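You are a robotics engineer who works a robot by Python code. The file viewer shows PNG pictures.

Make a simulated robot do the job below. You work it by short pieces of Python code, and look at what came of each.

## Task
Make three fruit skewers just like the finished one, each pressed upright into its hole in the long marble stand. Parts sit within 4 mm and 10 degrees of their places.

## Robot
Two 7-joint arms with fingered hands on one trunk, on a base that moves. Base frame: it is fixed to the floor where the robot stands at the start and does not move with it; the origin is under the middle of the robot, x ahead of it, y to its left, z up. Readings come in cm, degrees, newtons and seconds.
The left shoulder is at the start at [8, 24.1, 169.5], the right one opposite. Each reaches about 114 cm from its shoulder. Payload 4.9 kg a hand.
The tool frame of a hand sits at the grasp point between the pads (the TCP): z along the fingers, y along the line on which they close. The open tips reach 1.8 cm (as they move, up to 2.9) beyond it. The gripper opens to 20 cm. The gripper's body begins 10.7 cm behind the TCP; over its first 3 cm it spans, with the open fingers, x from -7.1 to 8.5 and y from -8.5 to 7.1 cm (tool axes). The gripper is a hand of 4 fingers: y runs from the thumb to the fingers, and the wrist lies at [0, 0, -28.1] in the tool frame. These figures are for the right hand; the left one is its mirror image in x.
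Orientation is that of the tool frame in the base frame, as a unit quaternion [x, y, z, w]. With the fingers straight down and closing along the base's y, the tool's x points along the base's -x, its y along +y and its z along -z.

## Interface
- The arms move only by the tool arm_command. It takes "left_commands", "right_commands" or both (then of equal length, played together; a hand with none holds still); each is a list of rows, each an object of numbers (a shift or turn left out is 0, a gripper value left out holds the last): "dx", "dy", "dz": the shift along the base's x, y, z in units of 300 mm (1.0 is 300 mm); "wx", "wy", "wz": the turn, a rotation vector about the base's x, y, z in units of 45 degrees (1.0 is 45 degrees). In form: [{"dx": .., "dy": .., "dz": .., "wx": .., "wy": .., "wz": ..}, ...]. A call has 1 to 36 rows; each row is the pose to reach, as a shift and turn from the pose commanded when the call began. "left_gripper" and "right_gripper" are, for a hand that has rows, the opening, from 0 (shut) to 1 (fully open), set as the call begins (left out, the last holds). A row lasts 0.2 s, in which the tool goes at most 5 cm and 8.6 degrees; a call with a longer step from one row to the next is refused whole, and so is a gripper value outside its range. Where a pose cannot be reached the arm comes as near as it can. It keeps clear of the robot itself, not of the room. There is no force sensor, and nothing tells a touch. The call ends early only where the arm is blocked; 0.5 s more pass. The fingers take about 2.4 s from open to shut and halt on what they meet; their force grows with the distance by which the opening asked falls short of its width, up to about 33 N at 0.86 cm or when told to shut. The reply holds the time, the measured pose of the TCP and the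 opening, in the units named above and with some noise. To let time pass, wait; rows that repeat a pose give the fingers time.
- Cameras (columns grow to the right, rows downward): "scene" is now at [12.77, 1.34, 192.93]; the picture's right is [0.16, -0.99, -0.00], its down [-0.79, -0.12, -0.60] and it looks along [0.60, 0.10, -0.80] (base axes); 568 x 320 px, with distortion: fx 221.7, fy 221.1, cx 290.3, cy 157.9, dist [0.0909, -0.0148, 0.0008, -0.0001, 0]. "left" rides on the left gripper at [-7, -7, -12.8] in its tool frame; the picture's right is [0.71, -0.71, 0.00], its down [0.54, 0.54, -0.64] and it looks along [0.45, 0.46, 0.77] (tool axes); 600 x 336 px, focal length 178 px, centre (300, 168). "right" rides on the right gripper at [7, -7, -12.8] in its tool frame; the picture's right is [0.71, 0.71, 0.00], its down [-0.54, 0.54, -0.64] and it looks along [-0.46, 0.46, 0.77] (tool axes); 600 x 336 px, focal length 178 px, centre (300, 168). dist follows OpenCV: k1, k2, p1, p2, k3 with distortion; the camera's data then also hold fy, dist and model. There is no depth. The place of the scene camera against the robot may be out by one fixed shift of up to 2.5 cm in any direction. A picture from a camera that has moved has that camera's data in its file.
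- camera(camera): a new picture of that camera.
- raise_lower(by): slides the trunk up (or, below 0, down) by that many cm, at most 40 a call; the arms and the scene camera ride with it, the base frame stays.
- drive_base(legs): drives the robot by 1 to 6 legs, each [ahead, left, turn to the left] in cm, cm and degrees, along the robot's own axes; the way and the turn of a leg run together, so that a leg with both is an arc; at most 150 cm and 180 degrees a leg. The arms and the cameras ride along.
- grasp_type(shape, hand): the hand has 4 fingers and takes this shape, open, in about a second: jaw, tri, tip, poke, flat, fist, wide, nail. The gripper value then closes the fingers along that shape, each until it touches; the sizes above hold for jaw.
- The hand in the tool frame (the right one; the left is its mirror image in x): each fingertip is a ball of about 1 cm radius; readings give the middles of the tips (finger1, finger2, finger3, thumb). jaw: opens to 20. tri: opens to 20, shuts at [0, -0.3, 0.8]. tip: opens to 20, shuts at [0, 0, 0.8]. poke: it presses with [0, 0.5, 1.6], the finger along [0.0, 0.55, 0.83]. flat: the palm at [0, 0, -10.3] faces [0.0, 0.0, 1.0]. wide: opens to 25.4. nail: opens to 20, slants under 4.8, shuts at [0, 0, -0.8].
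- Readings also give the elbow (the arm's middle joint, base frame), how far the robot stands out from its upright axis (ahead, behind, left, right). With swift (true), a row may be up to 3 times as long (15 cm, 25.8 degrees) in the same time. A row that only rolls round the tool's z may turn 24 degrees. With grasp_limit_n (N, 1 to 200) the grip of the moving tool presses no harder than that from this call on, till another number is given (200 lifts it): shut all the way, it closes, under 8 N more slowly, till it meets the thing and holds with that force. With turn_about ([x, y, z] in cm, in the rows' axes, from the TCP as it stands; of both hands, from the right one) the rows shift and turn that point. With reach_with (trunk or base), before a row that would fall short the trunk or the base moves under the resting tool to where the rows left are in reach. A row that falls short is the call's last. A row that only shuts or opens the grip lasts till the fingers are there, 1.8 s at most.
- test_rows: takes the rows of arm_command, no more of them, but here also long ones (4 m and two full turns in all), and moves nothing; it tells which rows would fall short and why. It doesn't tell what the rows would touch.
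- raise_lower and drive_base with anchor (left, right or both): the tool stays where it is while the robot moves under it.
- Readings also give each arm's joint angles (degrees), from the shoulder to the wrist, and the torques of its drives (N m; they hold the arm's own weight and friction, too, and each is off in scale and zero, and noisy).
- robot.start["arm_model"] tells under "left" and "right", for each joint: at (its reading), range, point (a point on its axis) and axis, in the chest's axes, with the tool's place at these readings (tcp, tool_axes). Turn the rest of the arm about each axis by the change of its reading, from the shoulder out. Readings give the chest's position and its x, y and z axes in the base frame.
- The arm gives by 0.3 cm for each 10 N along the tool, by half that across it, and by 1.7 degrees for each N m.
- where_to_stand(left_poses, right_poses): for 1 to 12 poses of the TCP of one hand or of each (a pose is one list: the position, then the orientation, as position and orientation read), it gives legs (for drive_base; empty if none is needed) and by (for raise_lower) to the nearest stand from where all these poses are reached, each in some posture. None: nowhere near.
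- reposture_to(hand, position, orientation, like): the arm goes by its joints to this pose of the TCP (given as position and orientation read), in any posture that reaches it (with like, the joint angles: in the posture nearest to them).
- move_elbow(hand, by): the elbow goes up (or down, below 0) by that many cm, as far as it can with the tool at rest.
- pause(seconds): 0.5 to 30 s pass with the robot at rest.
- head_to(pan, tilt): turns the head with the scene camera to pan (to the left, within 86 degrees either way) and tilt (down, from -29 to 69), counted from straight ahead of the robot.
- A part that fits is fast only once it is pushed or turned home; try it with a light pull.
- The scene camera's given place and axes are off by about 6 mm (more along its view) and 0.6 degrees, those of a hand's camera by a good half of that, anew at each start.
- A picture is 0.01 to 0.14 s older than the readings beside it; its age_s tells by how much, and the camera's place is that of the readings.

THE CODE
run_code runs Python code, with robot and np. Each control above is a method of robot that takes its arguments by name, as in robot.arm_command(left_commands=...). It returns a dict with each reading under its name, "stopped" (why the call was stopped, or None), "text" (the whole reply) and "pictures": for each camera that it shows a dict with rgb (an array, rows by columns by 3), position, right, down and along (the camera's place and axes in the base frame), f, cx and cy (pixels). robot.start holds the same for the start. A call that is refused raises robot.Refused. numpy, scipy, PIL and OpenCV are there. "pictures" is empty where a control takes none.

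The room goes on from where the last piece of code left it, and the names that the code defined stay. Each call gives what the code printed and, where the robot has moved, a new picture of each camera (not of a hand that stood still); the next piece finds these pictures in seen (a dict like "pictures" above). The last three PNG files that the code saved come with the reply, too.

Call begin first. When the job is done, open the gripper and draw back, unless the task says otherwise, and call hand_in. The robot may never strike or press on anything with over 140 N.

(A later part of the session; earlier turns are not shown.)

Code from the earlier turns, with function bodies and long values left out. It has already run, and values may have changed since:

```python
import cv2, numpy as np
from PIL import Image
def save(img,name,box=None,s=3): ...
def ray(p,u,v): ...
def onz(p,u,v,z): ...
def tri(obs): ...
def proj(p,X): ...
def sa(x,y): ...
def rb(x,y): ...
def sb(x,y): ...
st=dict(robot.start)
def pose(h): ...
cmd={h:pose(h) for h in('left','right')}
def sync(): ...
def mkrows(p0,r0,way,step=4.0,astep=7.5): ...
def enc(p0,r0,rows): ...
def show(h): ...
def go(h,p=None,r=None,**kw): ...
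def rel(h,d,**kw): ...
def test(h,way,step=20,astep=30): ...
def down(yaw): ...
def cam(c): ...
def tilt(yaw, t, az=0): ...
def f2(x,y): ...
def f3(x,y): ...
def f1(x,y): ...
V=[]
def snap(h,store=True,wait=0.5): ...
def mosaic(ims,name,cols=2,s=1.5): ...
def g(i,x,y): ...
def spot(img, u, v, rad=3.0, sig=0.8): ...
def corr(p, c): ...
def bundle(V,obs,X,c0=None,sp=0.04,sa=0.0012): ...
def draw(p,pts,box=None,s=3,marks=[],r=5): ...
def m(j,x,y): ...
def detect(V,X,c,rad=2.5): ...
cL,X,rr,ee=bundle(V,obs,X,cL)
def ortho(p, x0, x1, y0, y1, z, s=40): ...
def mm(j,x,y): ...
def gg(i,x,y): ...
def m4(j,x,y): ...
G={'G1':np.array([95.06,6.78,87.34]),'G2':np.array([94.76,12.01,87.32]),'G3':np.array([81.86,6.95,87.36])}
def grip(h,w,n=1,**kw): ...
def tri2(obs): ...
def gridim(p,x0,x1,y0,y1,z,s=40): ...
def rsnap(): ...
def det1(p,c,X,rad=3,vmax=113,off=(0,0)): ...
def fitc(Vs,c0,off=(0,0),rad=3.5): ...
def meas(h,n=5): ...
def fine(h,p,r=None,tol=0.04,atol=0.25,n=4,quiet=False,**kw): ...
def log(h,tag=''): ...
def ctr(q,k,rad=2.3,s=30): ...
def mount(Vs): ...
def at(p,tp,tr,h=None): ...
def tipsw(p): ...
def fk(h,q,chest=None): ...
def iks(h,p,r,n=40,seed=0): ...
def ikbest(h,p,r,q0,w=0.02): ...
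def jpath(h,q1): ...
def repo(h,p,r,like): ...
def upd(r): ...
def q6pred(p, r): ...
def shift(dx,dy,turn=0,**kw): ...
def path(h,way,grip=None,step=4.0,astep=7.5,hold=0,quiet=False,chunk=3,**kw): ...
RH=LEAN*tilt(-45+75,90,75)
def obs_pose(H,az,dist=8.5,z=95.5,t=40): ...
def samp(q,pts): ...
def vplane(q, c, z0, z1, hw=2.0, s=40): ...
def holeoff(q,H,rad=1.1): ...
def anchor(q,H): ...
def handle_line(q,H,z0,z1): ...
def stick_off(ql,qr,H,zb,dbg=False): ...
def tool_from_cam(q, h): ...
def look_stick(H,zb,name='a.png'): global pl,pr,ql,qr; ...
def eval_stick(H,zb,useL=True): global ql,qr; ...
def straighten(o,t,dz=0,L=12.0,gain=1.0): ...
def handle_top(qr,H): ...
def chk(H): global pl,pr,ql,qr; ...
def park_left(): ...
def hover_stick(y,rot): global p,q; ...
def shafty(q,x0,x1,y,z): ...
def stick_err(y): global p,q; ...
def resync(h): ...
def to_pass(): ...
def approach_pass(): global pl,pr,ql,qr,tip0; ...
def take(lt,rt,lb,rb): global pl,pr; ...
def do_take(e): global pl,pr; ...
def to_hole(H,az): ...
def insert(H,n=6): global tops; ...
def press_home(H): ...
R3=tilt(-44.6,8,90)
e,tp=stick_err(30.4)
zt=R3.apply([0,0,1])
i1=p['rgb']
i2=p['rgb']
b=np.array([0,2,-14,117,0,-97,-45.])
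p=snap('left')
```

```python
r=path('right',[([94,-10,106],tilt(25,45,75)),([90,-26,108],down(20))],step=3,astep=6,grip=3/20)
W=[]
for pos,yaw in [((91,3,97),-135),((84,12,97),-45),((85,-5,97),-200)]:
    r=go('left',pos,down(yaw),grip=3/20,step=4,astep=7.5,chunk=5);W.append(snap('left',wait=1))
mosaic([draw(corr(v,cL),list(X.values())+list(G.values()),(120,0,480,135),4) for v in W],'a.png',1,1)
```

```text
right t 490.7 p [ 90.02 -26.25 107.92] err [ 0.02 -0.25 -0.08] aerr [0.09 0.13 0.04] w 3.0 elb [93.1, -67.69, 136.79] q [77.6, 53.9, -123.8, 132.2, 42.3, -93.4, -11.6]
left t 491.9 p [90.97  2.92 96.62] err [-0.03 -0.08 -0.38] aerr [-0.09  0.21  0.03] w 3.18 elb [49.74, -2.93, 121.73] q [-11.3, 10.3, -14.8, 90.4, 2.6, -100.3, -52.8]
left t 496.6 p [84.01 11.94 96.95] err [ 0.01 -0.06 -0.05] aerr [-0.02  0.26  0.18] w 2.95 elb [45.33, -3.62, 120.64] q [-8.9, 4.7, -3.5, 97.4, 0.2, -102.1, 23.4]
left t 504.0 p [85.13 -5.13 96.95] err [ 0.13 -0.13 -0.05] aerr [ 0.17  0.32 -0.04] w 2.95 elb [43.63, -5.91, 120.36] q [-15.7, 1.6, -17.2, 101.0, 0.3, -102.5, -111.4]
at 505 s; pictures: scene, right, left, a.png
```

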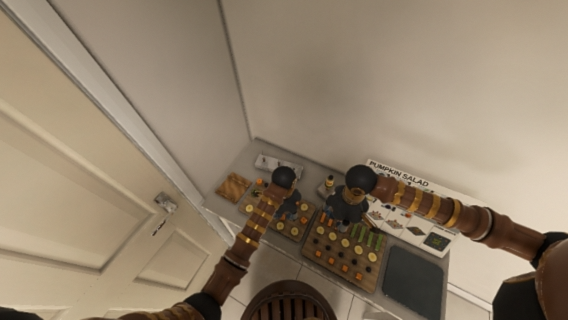

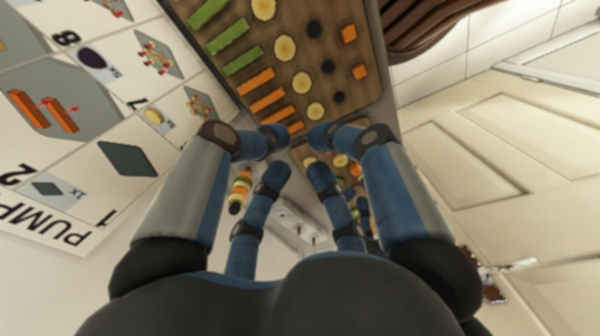

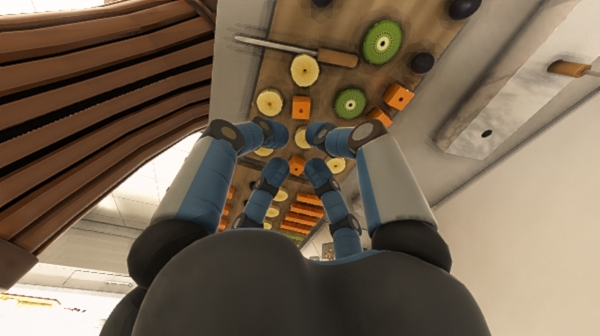

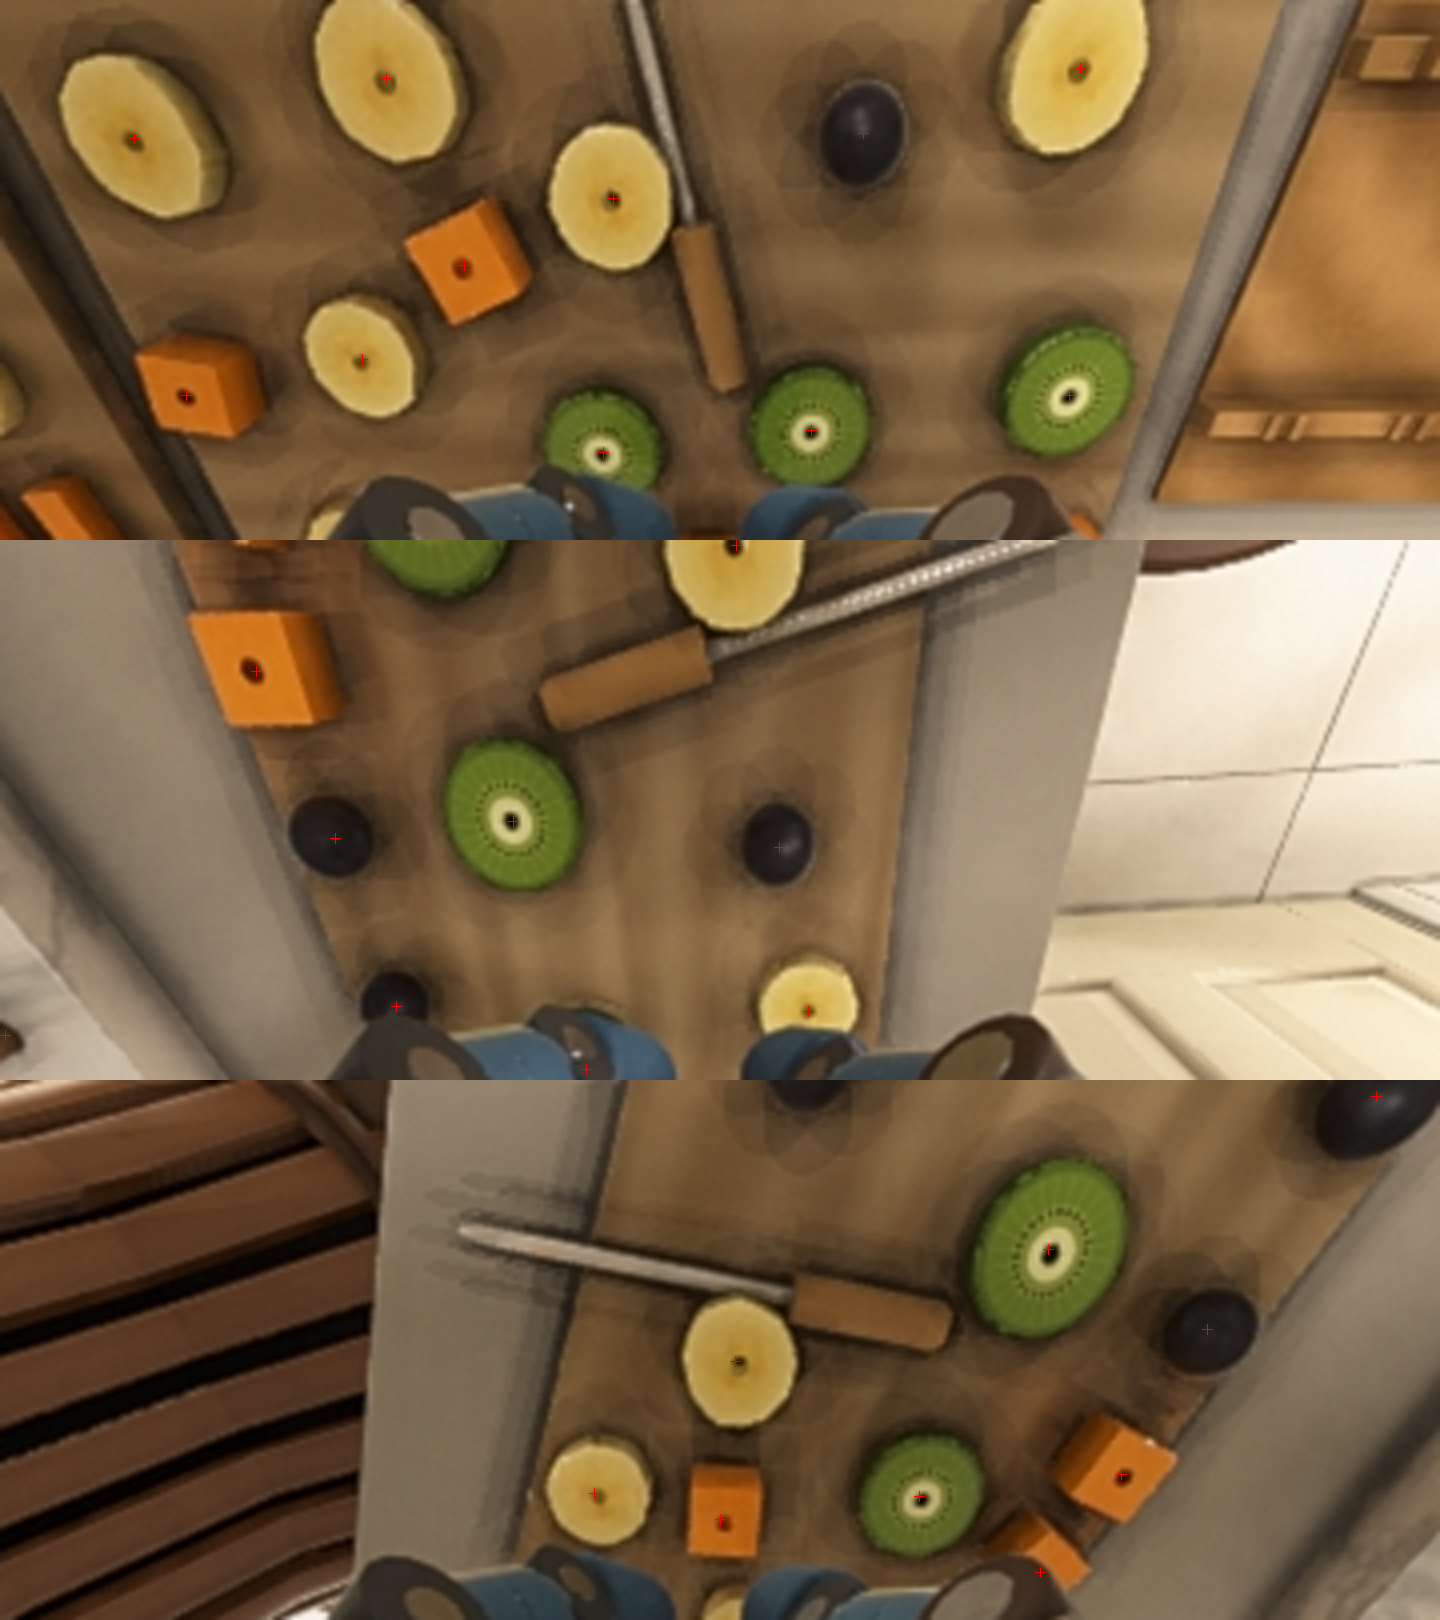

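```python
CW=[corr(v,cL) for v in W]
def w_(i,x,y): return (CW[i],120+(x+.5)/4-.5,(y-540*i+.5)/4-.5)
SH,r1=tri([w_(0,693,228),w_(1,706,655),w_(2,793,1297)])
EN,r2=tri([w_(0,728,385),w_(1,548,708),w_(2,948,1328)])
TP,r3=tri([w_(2,459,1229),(corr(V[-4],cL),120+313/4,47/4)])
print(SH,r1,EN,r2,TP,r3,np.linalg.norm(SH-EN),np.linalg.norm(TP-SH))
d=(TP-EN)[:2];print(np.degrees(np.arctan2(d[1],d[0])))
print('board edge',tri([w_(0,1283,2),w_(0,1283,2)]) if 0 else onz(*w_(1,915,700),86.3),onz(*w_(2,575,1300),86.3))
Image.fromarray(np.hstack([gridim(c,73,94,-6,10,86.9,40) for c in CW[1:]])).save('a.png')
```

```text
[84.01  2.46 87.32] [0.05, 0.03, 0.04] [88.29  3.59 87.37] [0.08, 0.04, 0.12] [75.04 -0.18 86.41] [0.06, 0.06] 4.426414276816421 9.400535203170758
-164.13047546006018
board edge [78.18  3.44 86.3 ] [78.47 -0.4  86.3 ]
at 505 s; pictures: a.png
```

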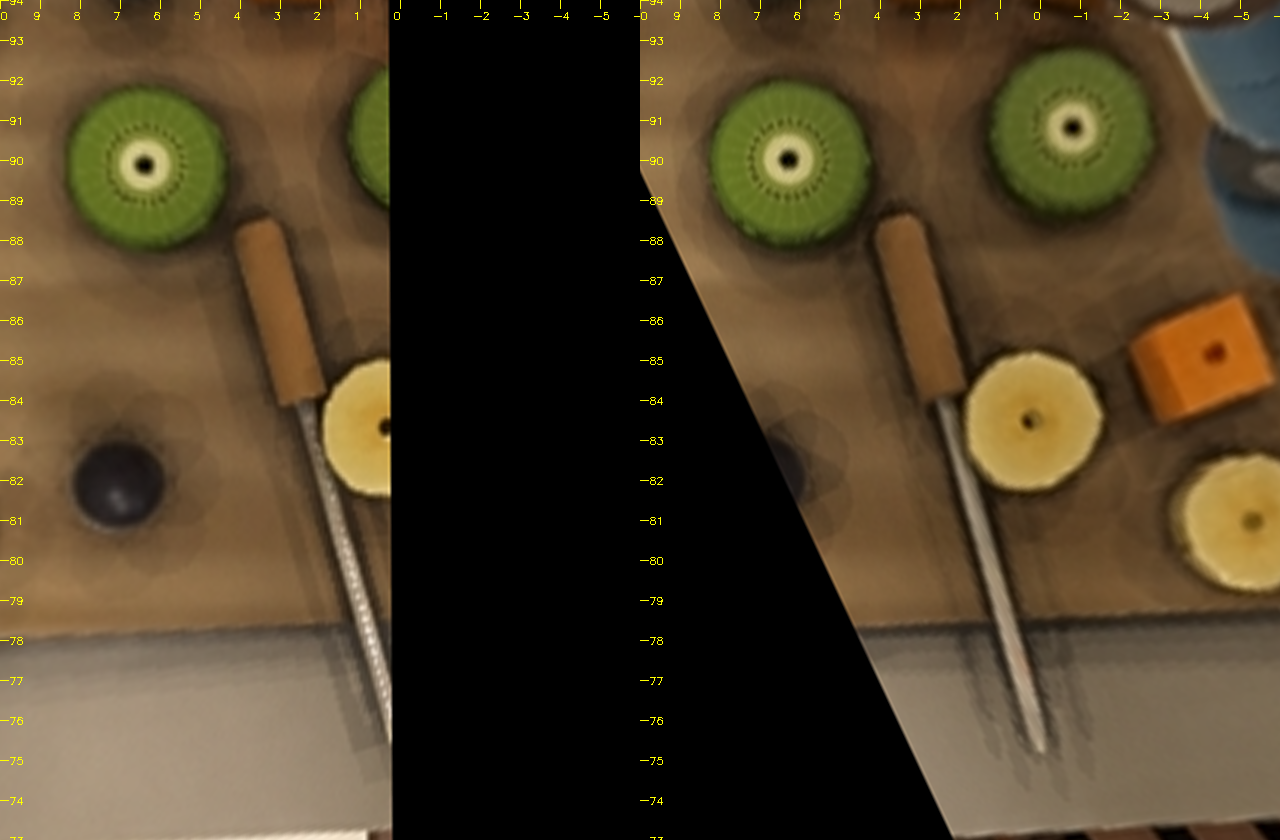

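```python
EN=np.array([88.4,3.57,86.95]);ud=np.array([np.cos(np.radians(195.4)),np.sin(np.radians(195.4)),0]);PP=EN+ud*2.6
r=go('left',[85,2,99],down(-164.6),chunk=5)
upd(robot.grasp_type(shape='nail',hand='left'));grip('left',2.4,6)
r=go('left',[PP[0],PP[1],90.0],step=2,chunk=9)
p=snap('left',wait=1);q=corr(p,cL);tp,tr=tool_from_cam(q,'left');print(p['tips'],tp)
im=draw(q,[EN,PP,EN+ud*4.5,[tp[0],tp[1],86.95]],(230,70,370,210),6);Image.fromarray(im).save('a.png')
save(cam('scene')['rgb'],'b.png',(220,140,340,260),6)
```

```text
left t 506.3 p [84.97  2.1  99.01] err [-0.03  0.1   0.01] aerr [-0.11 -0.02  0.23] w 2.95 elb [44.42, -4.92, 120.56] q [-11.8, 2.7, -12.3, 102.5, 0.7, -105.0, -84.3]
left t 513.1 p [85.89  2.95 89.98] err [-0.    0.07 -0.02] aerr [-0.02  0.11  0.  ] w 2.37 elb [44.81, -4.71, 120.47] q [-11.4, 3.5, -12.1, 89.2, 0.7, -92.5, -85.2]
[[-14.61   0.01  -1.32]
 [  0.04   2.22  -0.9 ]
 [ 14.62  -0.05  -1.27]
 [  0.01  -2.29  -0.76]] [85.81  2.96 90.01]
at 514 s; pictures: scene, left, a.png, b.png
```

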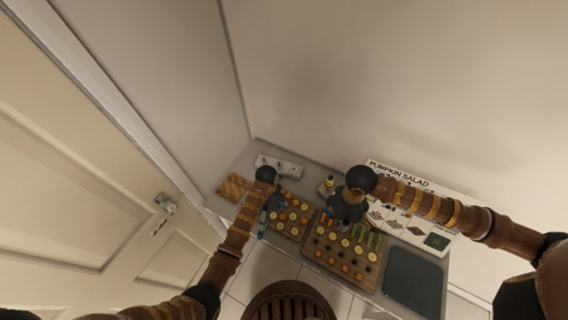

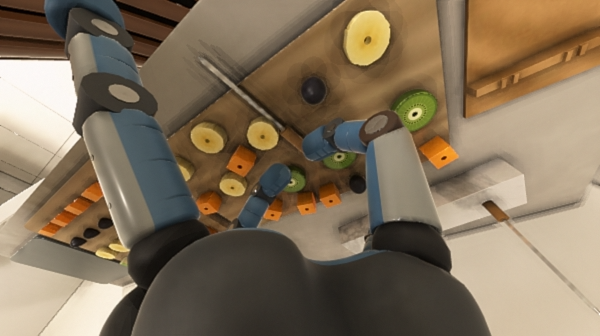

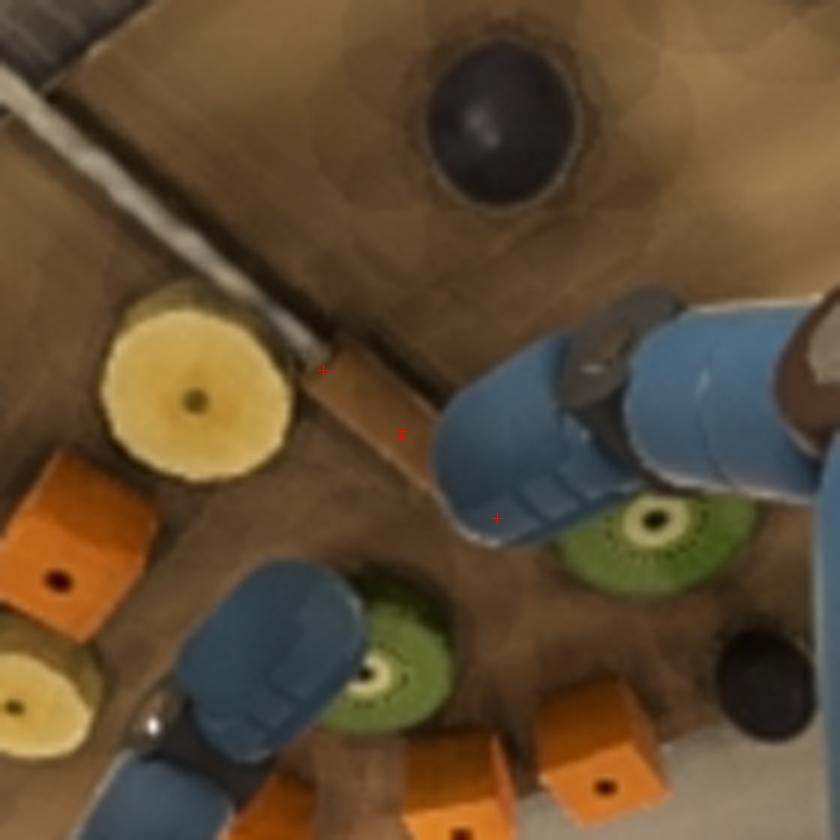

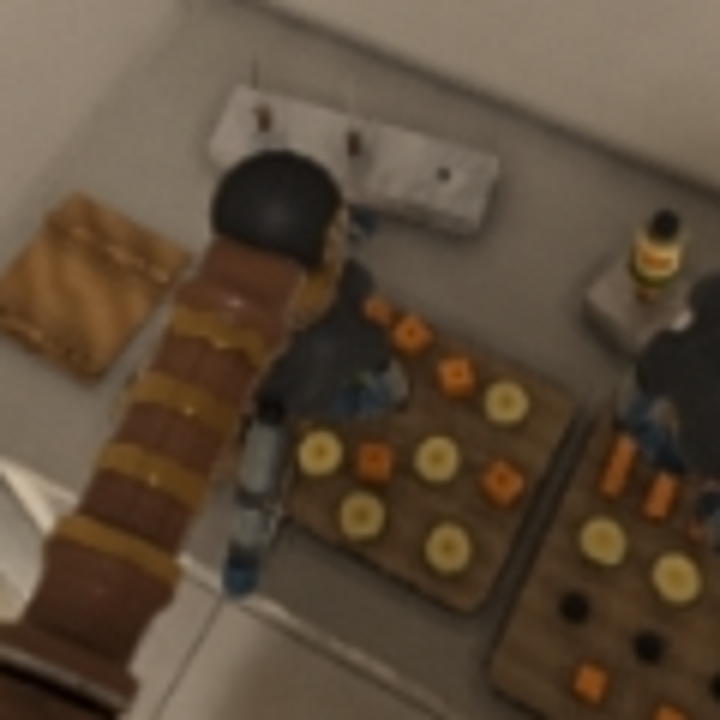

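```python
def tq(h='left'): return np.array(st[h+'_joint torques'])
def jac(h):
    q0=np.array(st[h+'_joint angles'],float);p0,r0,_=fk(h,q0);J=np.zeros((6,7))
    for i in range(7):
        q=q0.copy();q[i]+=0.1;p,r,_=fk(h,q);J[:3,i]=(p-p0)/100/np.radians(0.1);J[3:,i]=(r*r0.inv()).as_rotvec()/np.radians(0.1)
    return J
SIG=np.array([0.4,0.4,0.3,0.35,0.1,0.1,0.05])
def force(t0,h='left'):
    # force on the tool (N, base axes) from the change of torques
    J=jac(h)[:3].T;return -np.linalg.lstsq(J/SIG[:,None],(tq(h)-t0)/SIG,rcond=None)[0]
r=rel('left',[-0.03,0.05,-2.2],step=0.8,quiet=True);upd(robot.pause(seconds=0.5));t0=tq()
for i in range(9):
    r=rel('left',[0,0,-0.4 if i<2 else -0.2],quiet=True);F=force(t0);print(cmd['left'][0],st['left_position'],F)
    if F[2]>4: break
p=snap('left');save(p['rgb'],'a.png',(230,70,370,210),6)
```

```text
[85.86  2.93 87.4 ] [85.93, 3.08, 87.3] [-0.39 -0.5   0.81]
[85.86  2.93 87.  ] [85.89, 2.96, 87.05] [-0.67 -0.71  1.09]
[85.86  2.93 86.8 ] [85.88, 2.98, 86.77] [-0.66 -0.8   0.63]
[85.86  2.93 86.6 ] [85.96, 2.98, 86.56] [-0.59 -0.52  0.03]
[85.86  2.93 86.4 ] [85.81, 3.1, 86.45] [ 0.24 -0.55 -0.88]
[85.86  2.93 86.2 ] [85.86, 3.01, 86.37] [-0.87 -0.57  3.5 ]
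[85.86  2.93 86.  ] [85.85, 3.11, 86.39] [-0.98 -0.8   8.1 ]
at 520 s; pictures: scene, left, a.png
```

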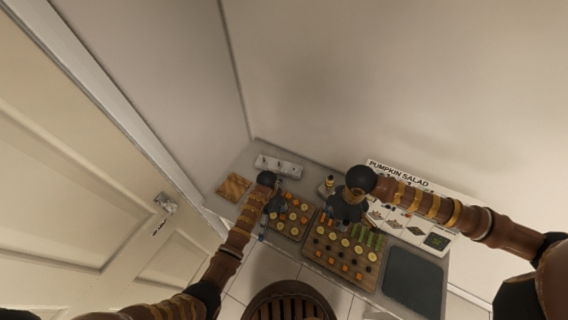

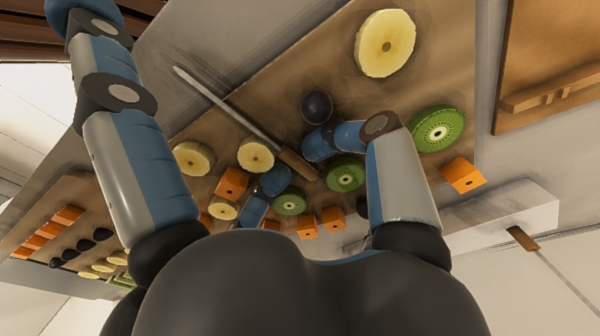

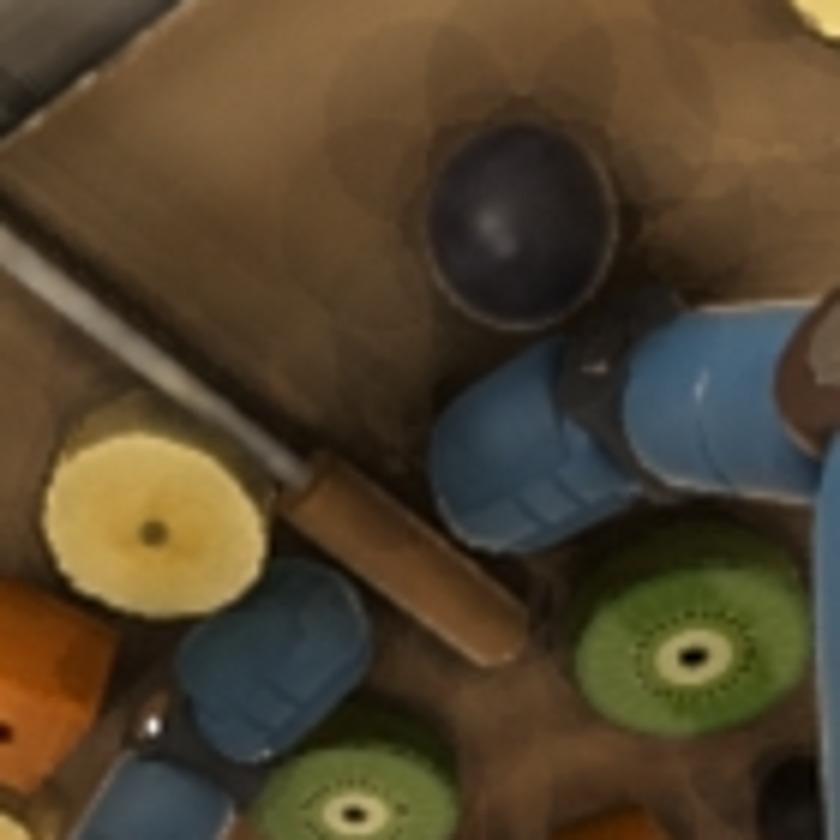

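```python
r=rel('left',[0,0,0.25],quiet=True)
grip('left',0,6,grasp_limit_n=5);p=snap('left');i1=p['rgb'];print(p['w'],p['tips'],force(t0))
r=rel('left',[0,0,1.6],step=0.8,chunk=9);p=snap('left');print(p['w'],p['tips'],force(t0))
mosaic([i[40:210,160:370] for i in (i1,p['rgb'])],'a.png',2,4)
```

```text
0.92 [[-12.31   0.05   0.26]
 [  0.     1.47  -0.88]
 [ 12.53   0.04   0.18]
 [  0.05  -1.36  -0.82]] [0.59 0.24 2.77]
left t 523.6 p [85.87  2.98 87.87] err [0.01 0.05 0.02] aerr [-0.  0.  0.] w 0.82 elb [44.95, -4.78, 120.37] q [-11.5, 3.6, -12.2, 86.1, 0.7, -89.5, -85.1]
0.02 [[-14.48   0.    -1.17]
 [  0.02   0.89  -0.77]
 [ 14.54  -0.01  -1.19]
 [ -0.08  -0.87  -0.77]] [-0.2  -0.68  0.45]
at 524 s; pictures: scene, left, a.png
```

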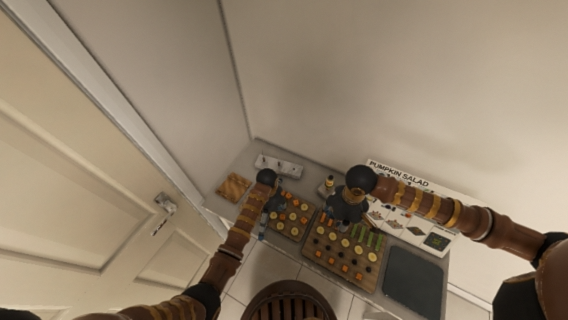

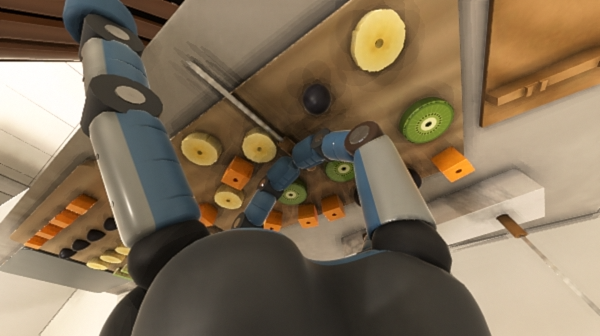

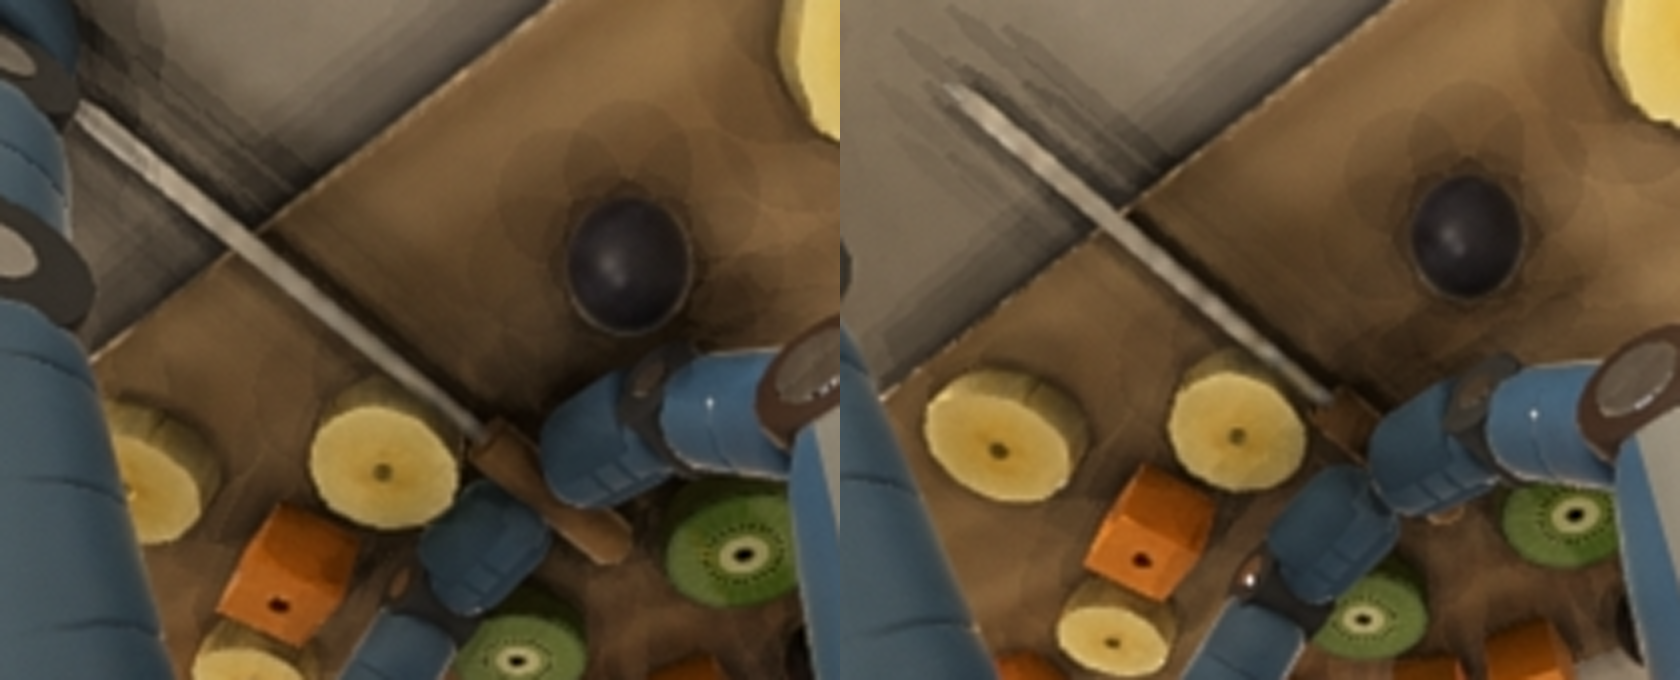

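```python
r=rel('left',[0,0,5],step=1.5,chunk=9,grip=2.4/20);p1=snap('left')
upd(robot.grasp_type(shape='jaw',hand='left'));grip('left',3,5)
r=go('left',[80,10,94],down(-75),chunk=6);p2=snap('left',wait=1)
r=go('left',[80,20,94],down(-75),chunk=6) if 0 else None
r=go('left',[86,2,94],down(-45),chunk=6);p3=snap('left',wait=1)
mosaic([v['rgb'][0:150,150:450] for v in (p1,p2,p3)],'a.png',1,4)
```

```text
left t 525.4 p [85.97  2.89 92.82] err [ 0.11 -0.04 -0.03] aerr [-0.  0.  0.] w 2.41 elb [44.56, -4.96, 120.44] q [-11.4, 3.4, -12.2, 93.1, 0.7, -96.3, -85.1]
left t 534.3 p [80.02 10.01 94.02] err [0.02 0.01 0.02] aerr [-0.11  0.23  0.11] w 3.11 elb [41.41, -5.16, 120.24] q [-6.5, -1.1, -5.9, 99.8, -0.1, -98.8, -6.7]
left t 536.7 p [85.94  1.81 93.93] err [-0.06 -0.19 -0.07] aerr [0.18 0.42 0.23] w 3.11 elb [44.95, -4.99, 120.49] q [-13.1, 3.3, -11.8, 94.9, 0.5, -98.3, 36.0]
at 538 s; pictures: scene, left, a.png
```

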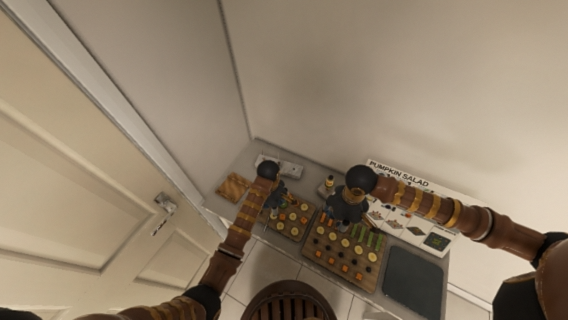

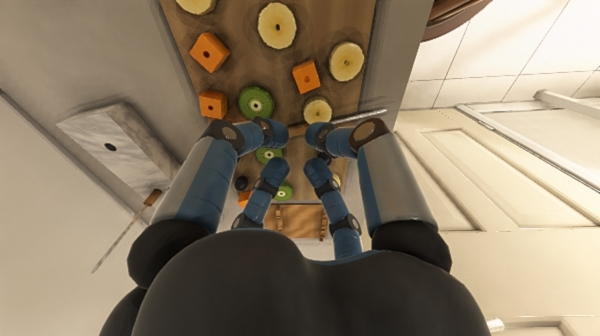

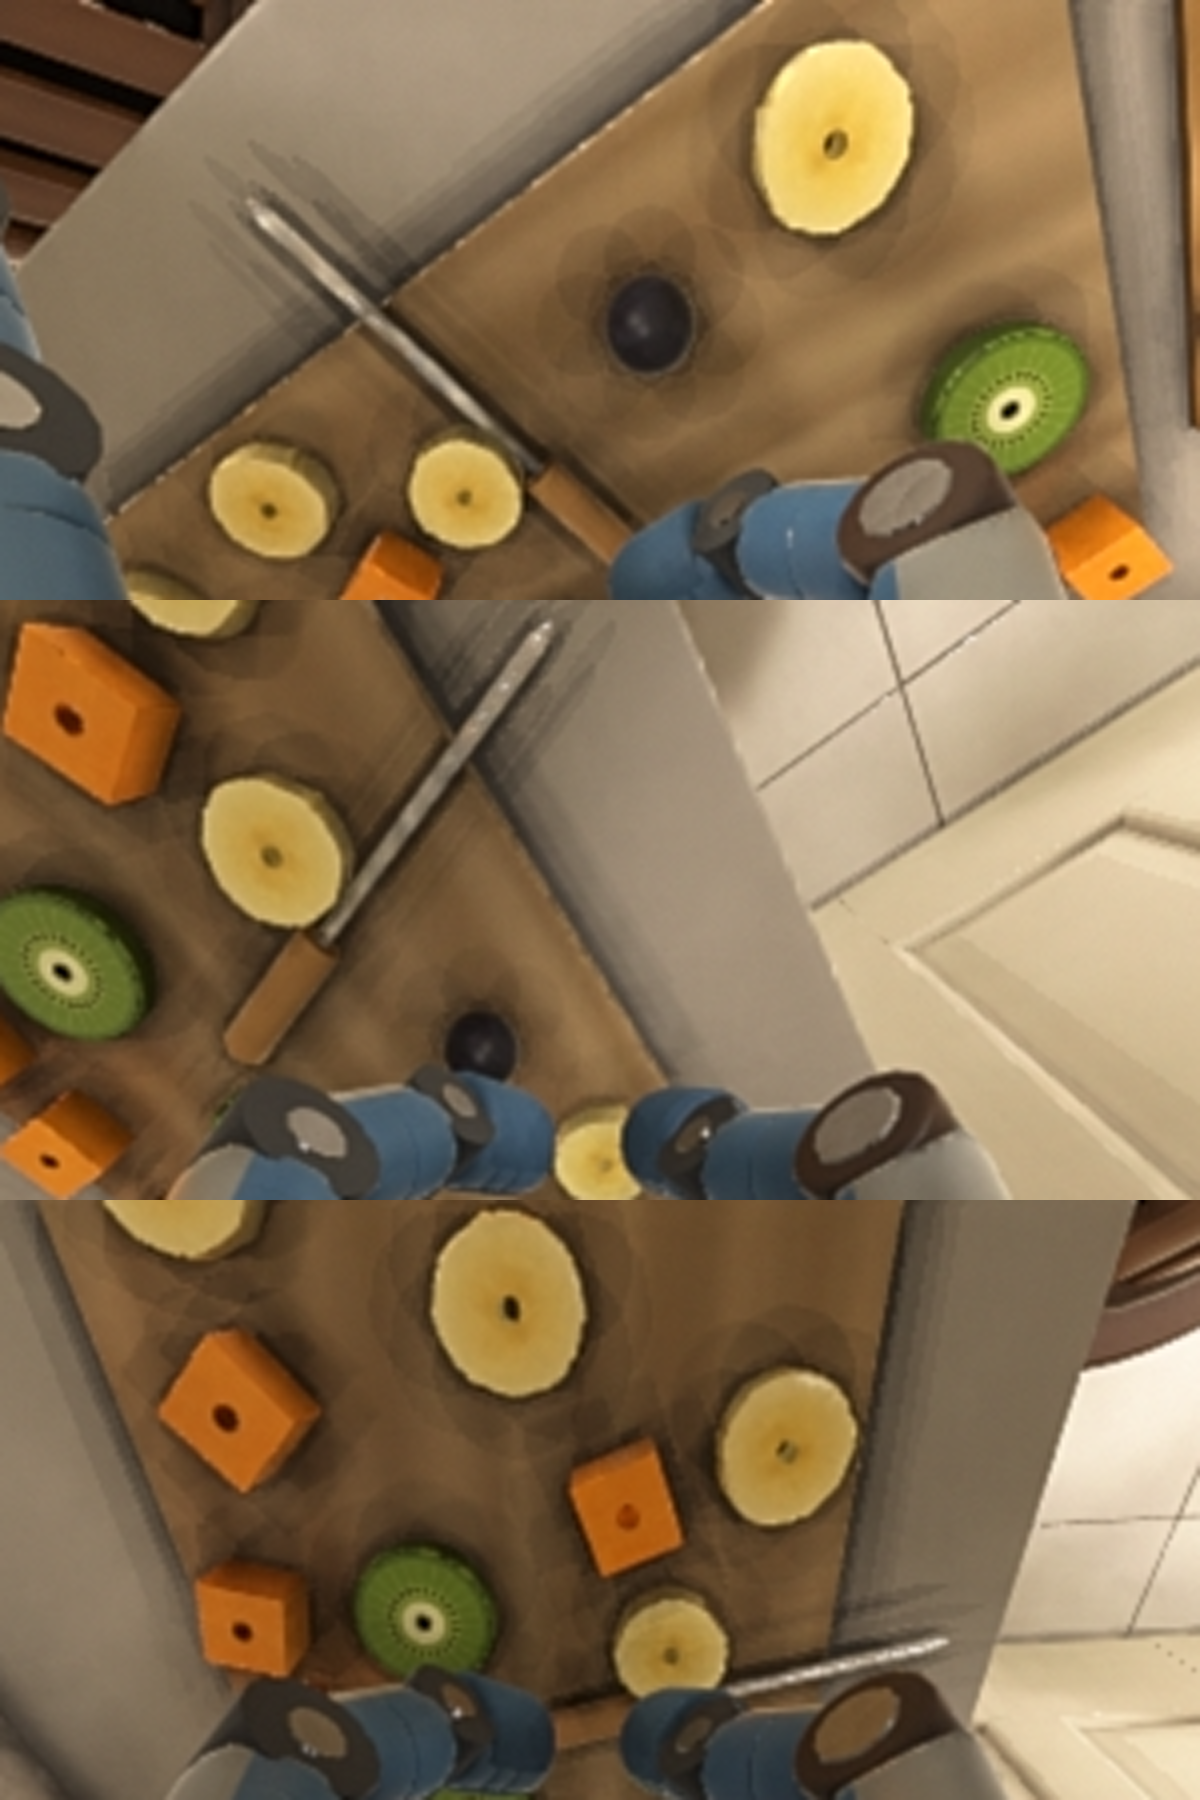

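```python
Q=[corr(v,cL) for v in (p1,p2,p3)]
def z_(i,x,y): return (Q[i],150+(x+.5)/4-.5,(y-600*i+.5)/4-.5)
print('tip',tri([z_(0,249,201),z_(1,550,622),z_(2,948,1641)]))
print('sh',tri([z_(0,542,473),z_(1,320,940)]))
print('B3',tri([z_(0,465,497),z_(1,272,857),z_(2,671,1656)]))
```

```text
tip (array([75.03,  0.05, 86.82]), [0.04, 0.06, 0.05])
sh (array([84.04,  2.33, 86.62]), [0.07, 0.07])
B3 (array([83.35,  0.27, 87.42]), [0.06, 0.09, 0.08])
at 538 s; pictures: none, as the robot has not moved
```

```python
TIP=np.array([75.03,0.05,86.8]);ud=np.array([np.cos(np.radians(194.3)),np.sin(np.radians(194.3)),0]);PP=TIP-ud*1.5
r=go('left',[79,1,97],down(-165.7),chunk=6)
upd(robot.grasp_type(shape='tip',hand='left'));grip('left',2.0,6,grasp_limit_n=200)
r=go('left',[PP[0],PP[1],90.0],step=2,chunk=9)
p=snap('left',wait=1);q=corr(p,cL);tp,tr=tool_from_cam(q,'left');print(p['tips'],tp)
r=go('left',[PP[0],PP[1],87.6],step=0.8,chunk=9)
p2=snap('left',wait=1);q2=corr(p2,cL);tp2,tr=tool_from_cam(q2,'left');print(tp2)
mosaic([draw(q,[TIP,PP],(230,80,370,220),6),draw(q2,[TIP,PP,tp2-[0,0,.8]],(230,80,370,220),6)],'a.png',2,1)
```

```text
left t 542.4 p [78.97  0.9  96.96] err [-0.03 -0.1  -0.04] aerr [ 0.    0.   -0.16] w 3.11 elb [38.41, -7.09, 119.74] q [-13.1, -5.5, -9.7, 108.4, -0.9, -102.8, -87.5]
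left t 549.3 p [76.52  0.48 90.02] err [0.04 0.06 0.02] aerr [ 0.    0.   -0.16] w 1.9 elb [35.55, -8.39, 120.11] q [-13.0, -9.1, -9.2, 102.0, -1.4, -92.9, -87.9]
[[-14.45  -0.01  -1.05]
 [ -0.01   1.95   0.77]
 [ 14.26   0.05  -1.07]
 [  0.02  -2.03   0.78]] [76.52  0.51 90.  ]
left t 551.2 p [76.48  0.52 87.61] err [-0.    0.1   0.01] aerr [-0.01  0.11 -0.16] w 1.9 elb [35.75, -8.27, 120.13] q [-13.0, -8.9, -9.1, 98.7, -1.4, -89.8, -87.9]
[76.34  0.39 87.7 ]
at 552 s; pictures: scene, left, a.png
```

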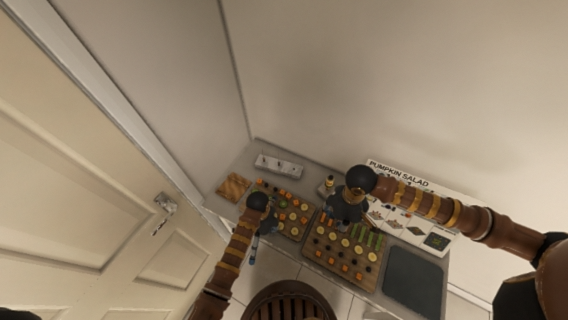

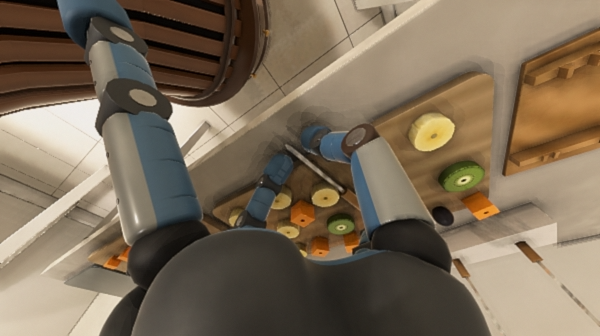

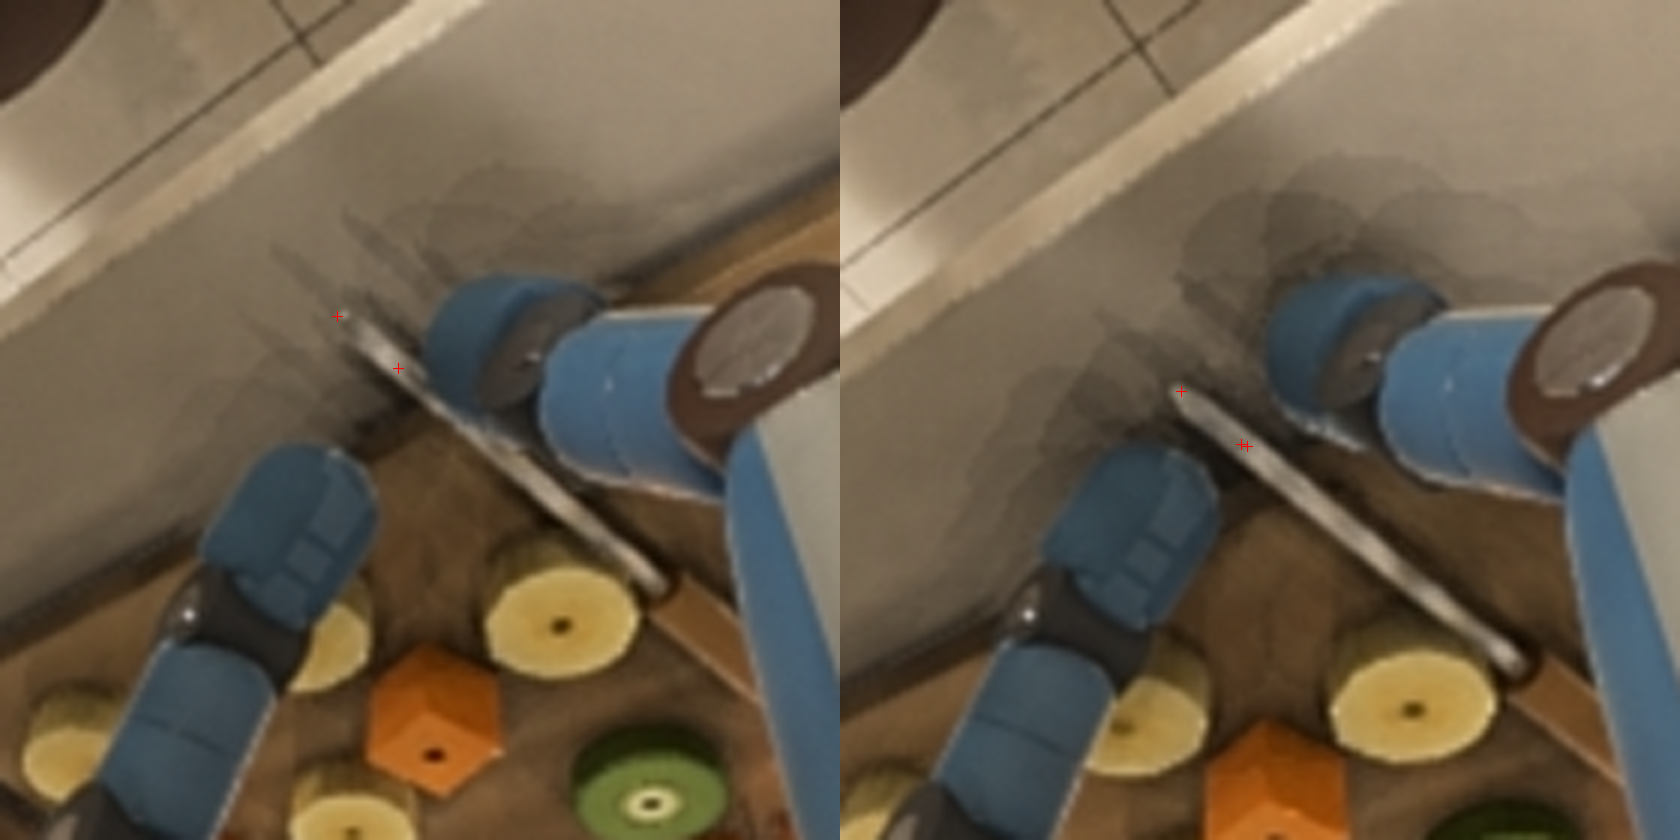

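```python
grip('left',0.7,3);grip('left',0.15,4);p=snap('left');print(p['w'],p['tips'])
side=np.array([ud[1],-ud[0],0]);print(side)
r=rel('left',ud*2.0+side*0.3,step=0.5,chunk=9);p2=snap('left');print(p2['w'],p2['tips'])
mosaic([v['rgb'][110:240,240:400] for v in (p,p2)],'a.png',2,5)
```

```text
0.0 [[-11.67   0.     0.63]
 [ -0.17   0.44   0.6 ]
 [ 11.63  -0.01   0.53]
 [  0.04  -0.42   0.6 ]]
[-0.25  0.97  0.  ]
left t 557.0 p [74.38  0.14 87.54] err [-0.09 -0.08 -0.06] aerr [ 0.03 -0.23 -0.16] w 0.0 elb [33.95, -9.04, 120.29] q [-12.9, -11.6, -8.6, 101.0, -1.7, -89.2, -88.7]
0.0 [[-11.67   0.     0.63]
 [ -0.17   0.44   0.6 ]
 [ 11.69   0.01   0.56]
 [  0.04  -0.42   0.6 ]]
at 558 s; pictures: scene, left, a.png
```

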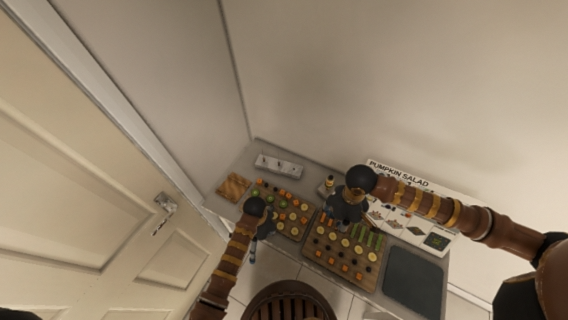

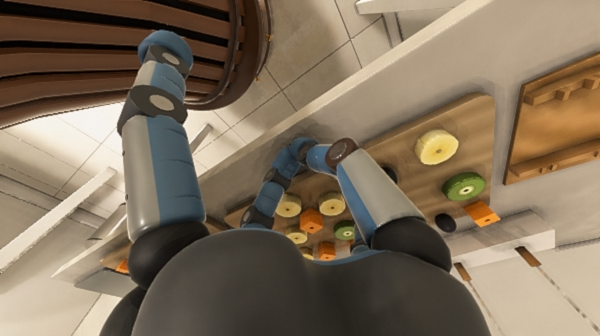

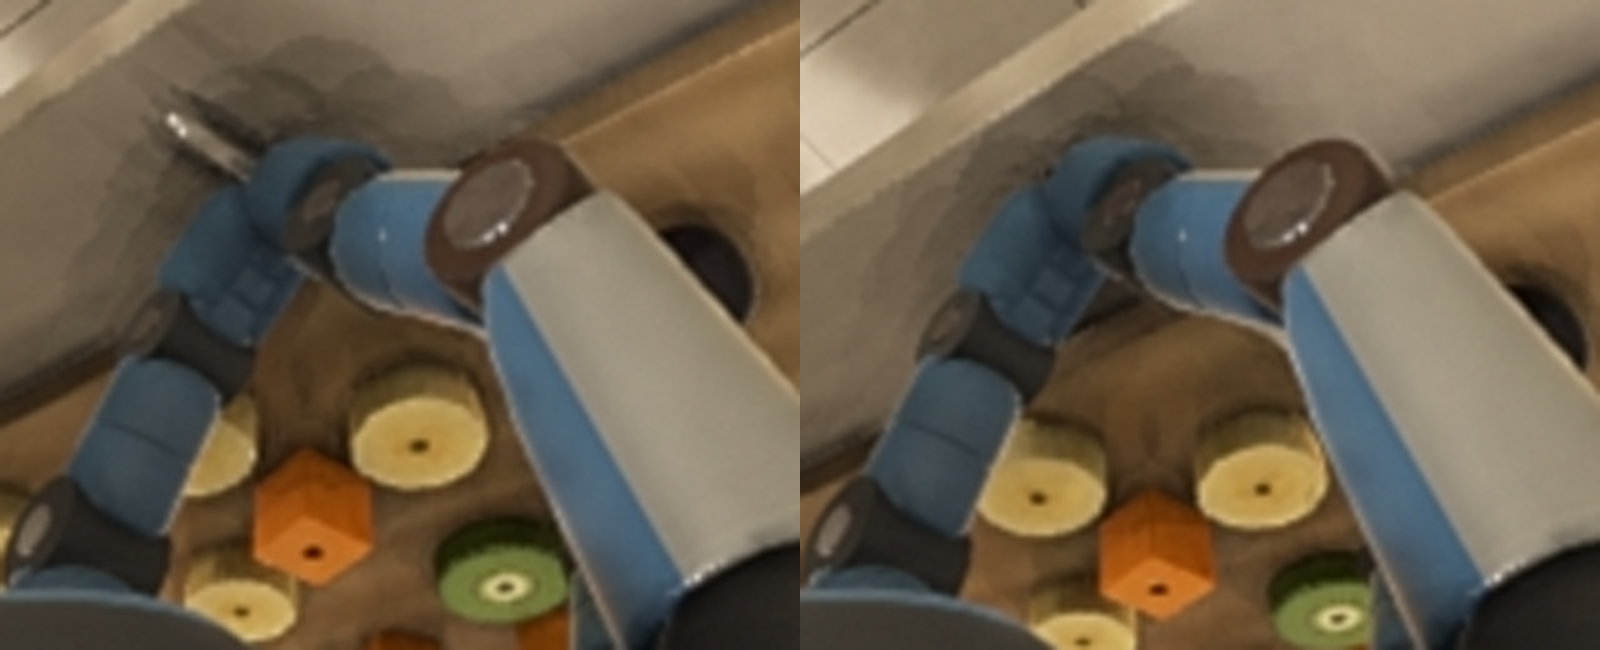

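```python
grip('left',2.4,5);p=snap('left');print(p['w'],p['tips'])
r=rel('left',[0,0,5],step=1.0,chunk=9);p2=snap('left')
upd(robot.grasp_type(shape='jaw',hand='left'));grip('left',3,5)
r=go('left',[86,2,96],down(-140),chunk=6);p3=snap('left',wait=1)
mosaic([p['rgb'][90:240,200:400],p2['rgb'][70:220,200:400],p3['rgb'][0:150,200:400]],'a.png',3,3)
```

```text
2.26 [[-14.39  -0.02  -1.2 ]
 [  0.03   2.04   0.7 ]
 [ 14.63   0.05  -1.32]
 [  0.03  -2.21   0.77]]
left t 561.2 p [74.38  0.34 92.57] err [-0.09  0.12 -0.03] aerr [ 0.13 -0.1  -0.16] w 2.26 elb [33.73, -8.85, 120.31] q [-13.1, -11.9, -8.5, 108.1, -1.8, -96.2, -88.8]
left t 568.0 p [86.03  2.27 96.17] err [0.03 0.27 0.17] aerr [0.18 0.19 0.13] w 2.93 elb [44.82, -4.68, 120.38] q [-12.9, 3.7, -11.7, 97.4, 0.6, -101.1, -59.3]
at 569 s; pictures: scene, left, a.png
```

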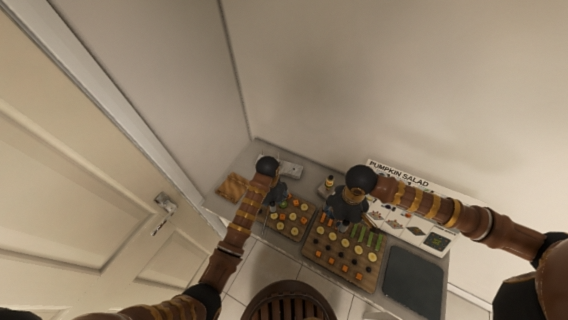

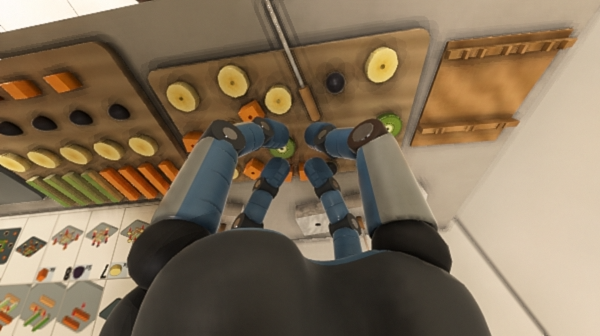

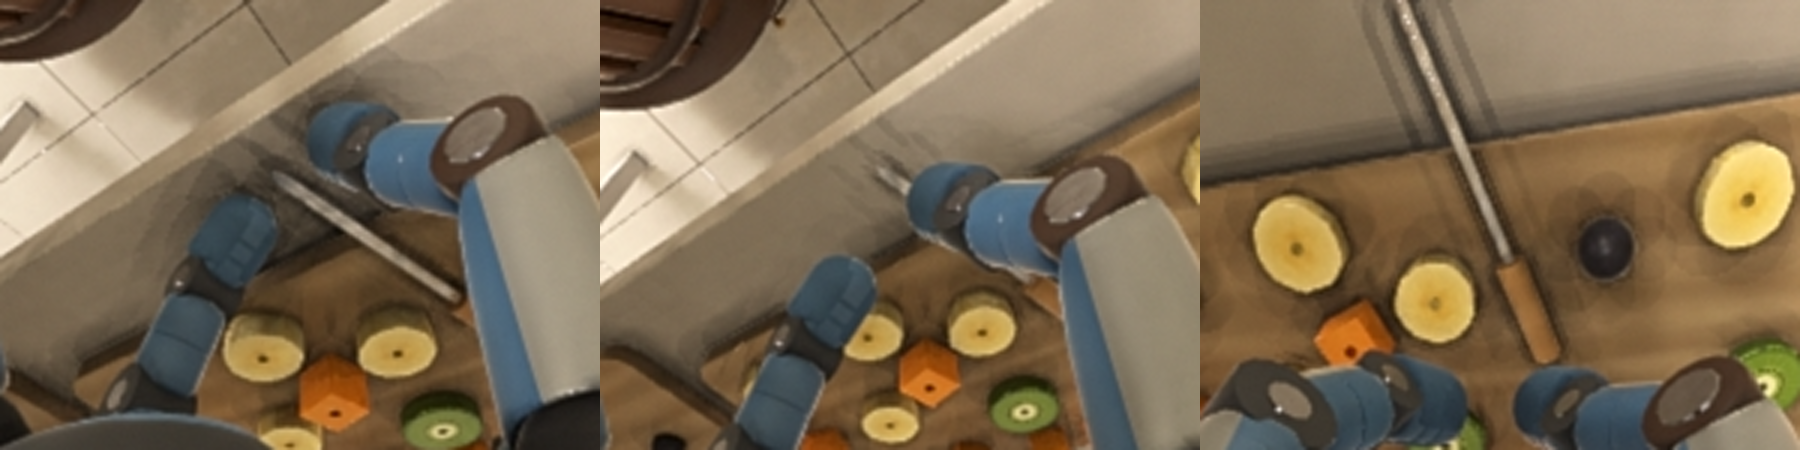

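```python
r=go('left',[80,1.5,94],down(-122),chunk=6);p4=snap('left',wait=1)
Image.fromarray(np.hstack([gridim(corr(p3,cL),68,90,-4,9,86.8,40),gridim(corr(p4,cL),68,90,-4,9,86.8,40),gridim(corr(p4,cL),68,90,-4,9,85.27,40)])).save('a.png')
```

```text
left t 570.1 p [80.07  1.46 93.98] err [ 0.07 -0.04 -0.02] aerr [-0.14 -0.21 -0.1 ] w 2.93 elb [39.07, -7.01, 120.1] q [-11.8, -4.5, -10.5, 103.2, -0.7, -98.4, -44.1]
at 571 s; pictures: scene, left, a.png
```

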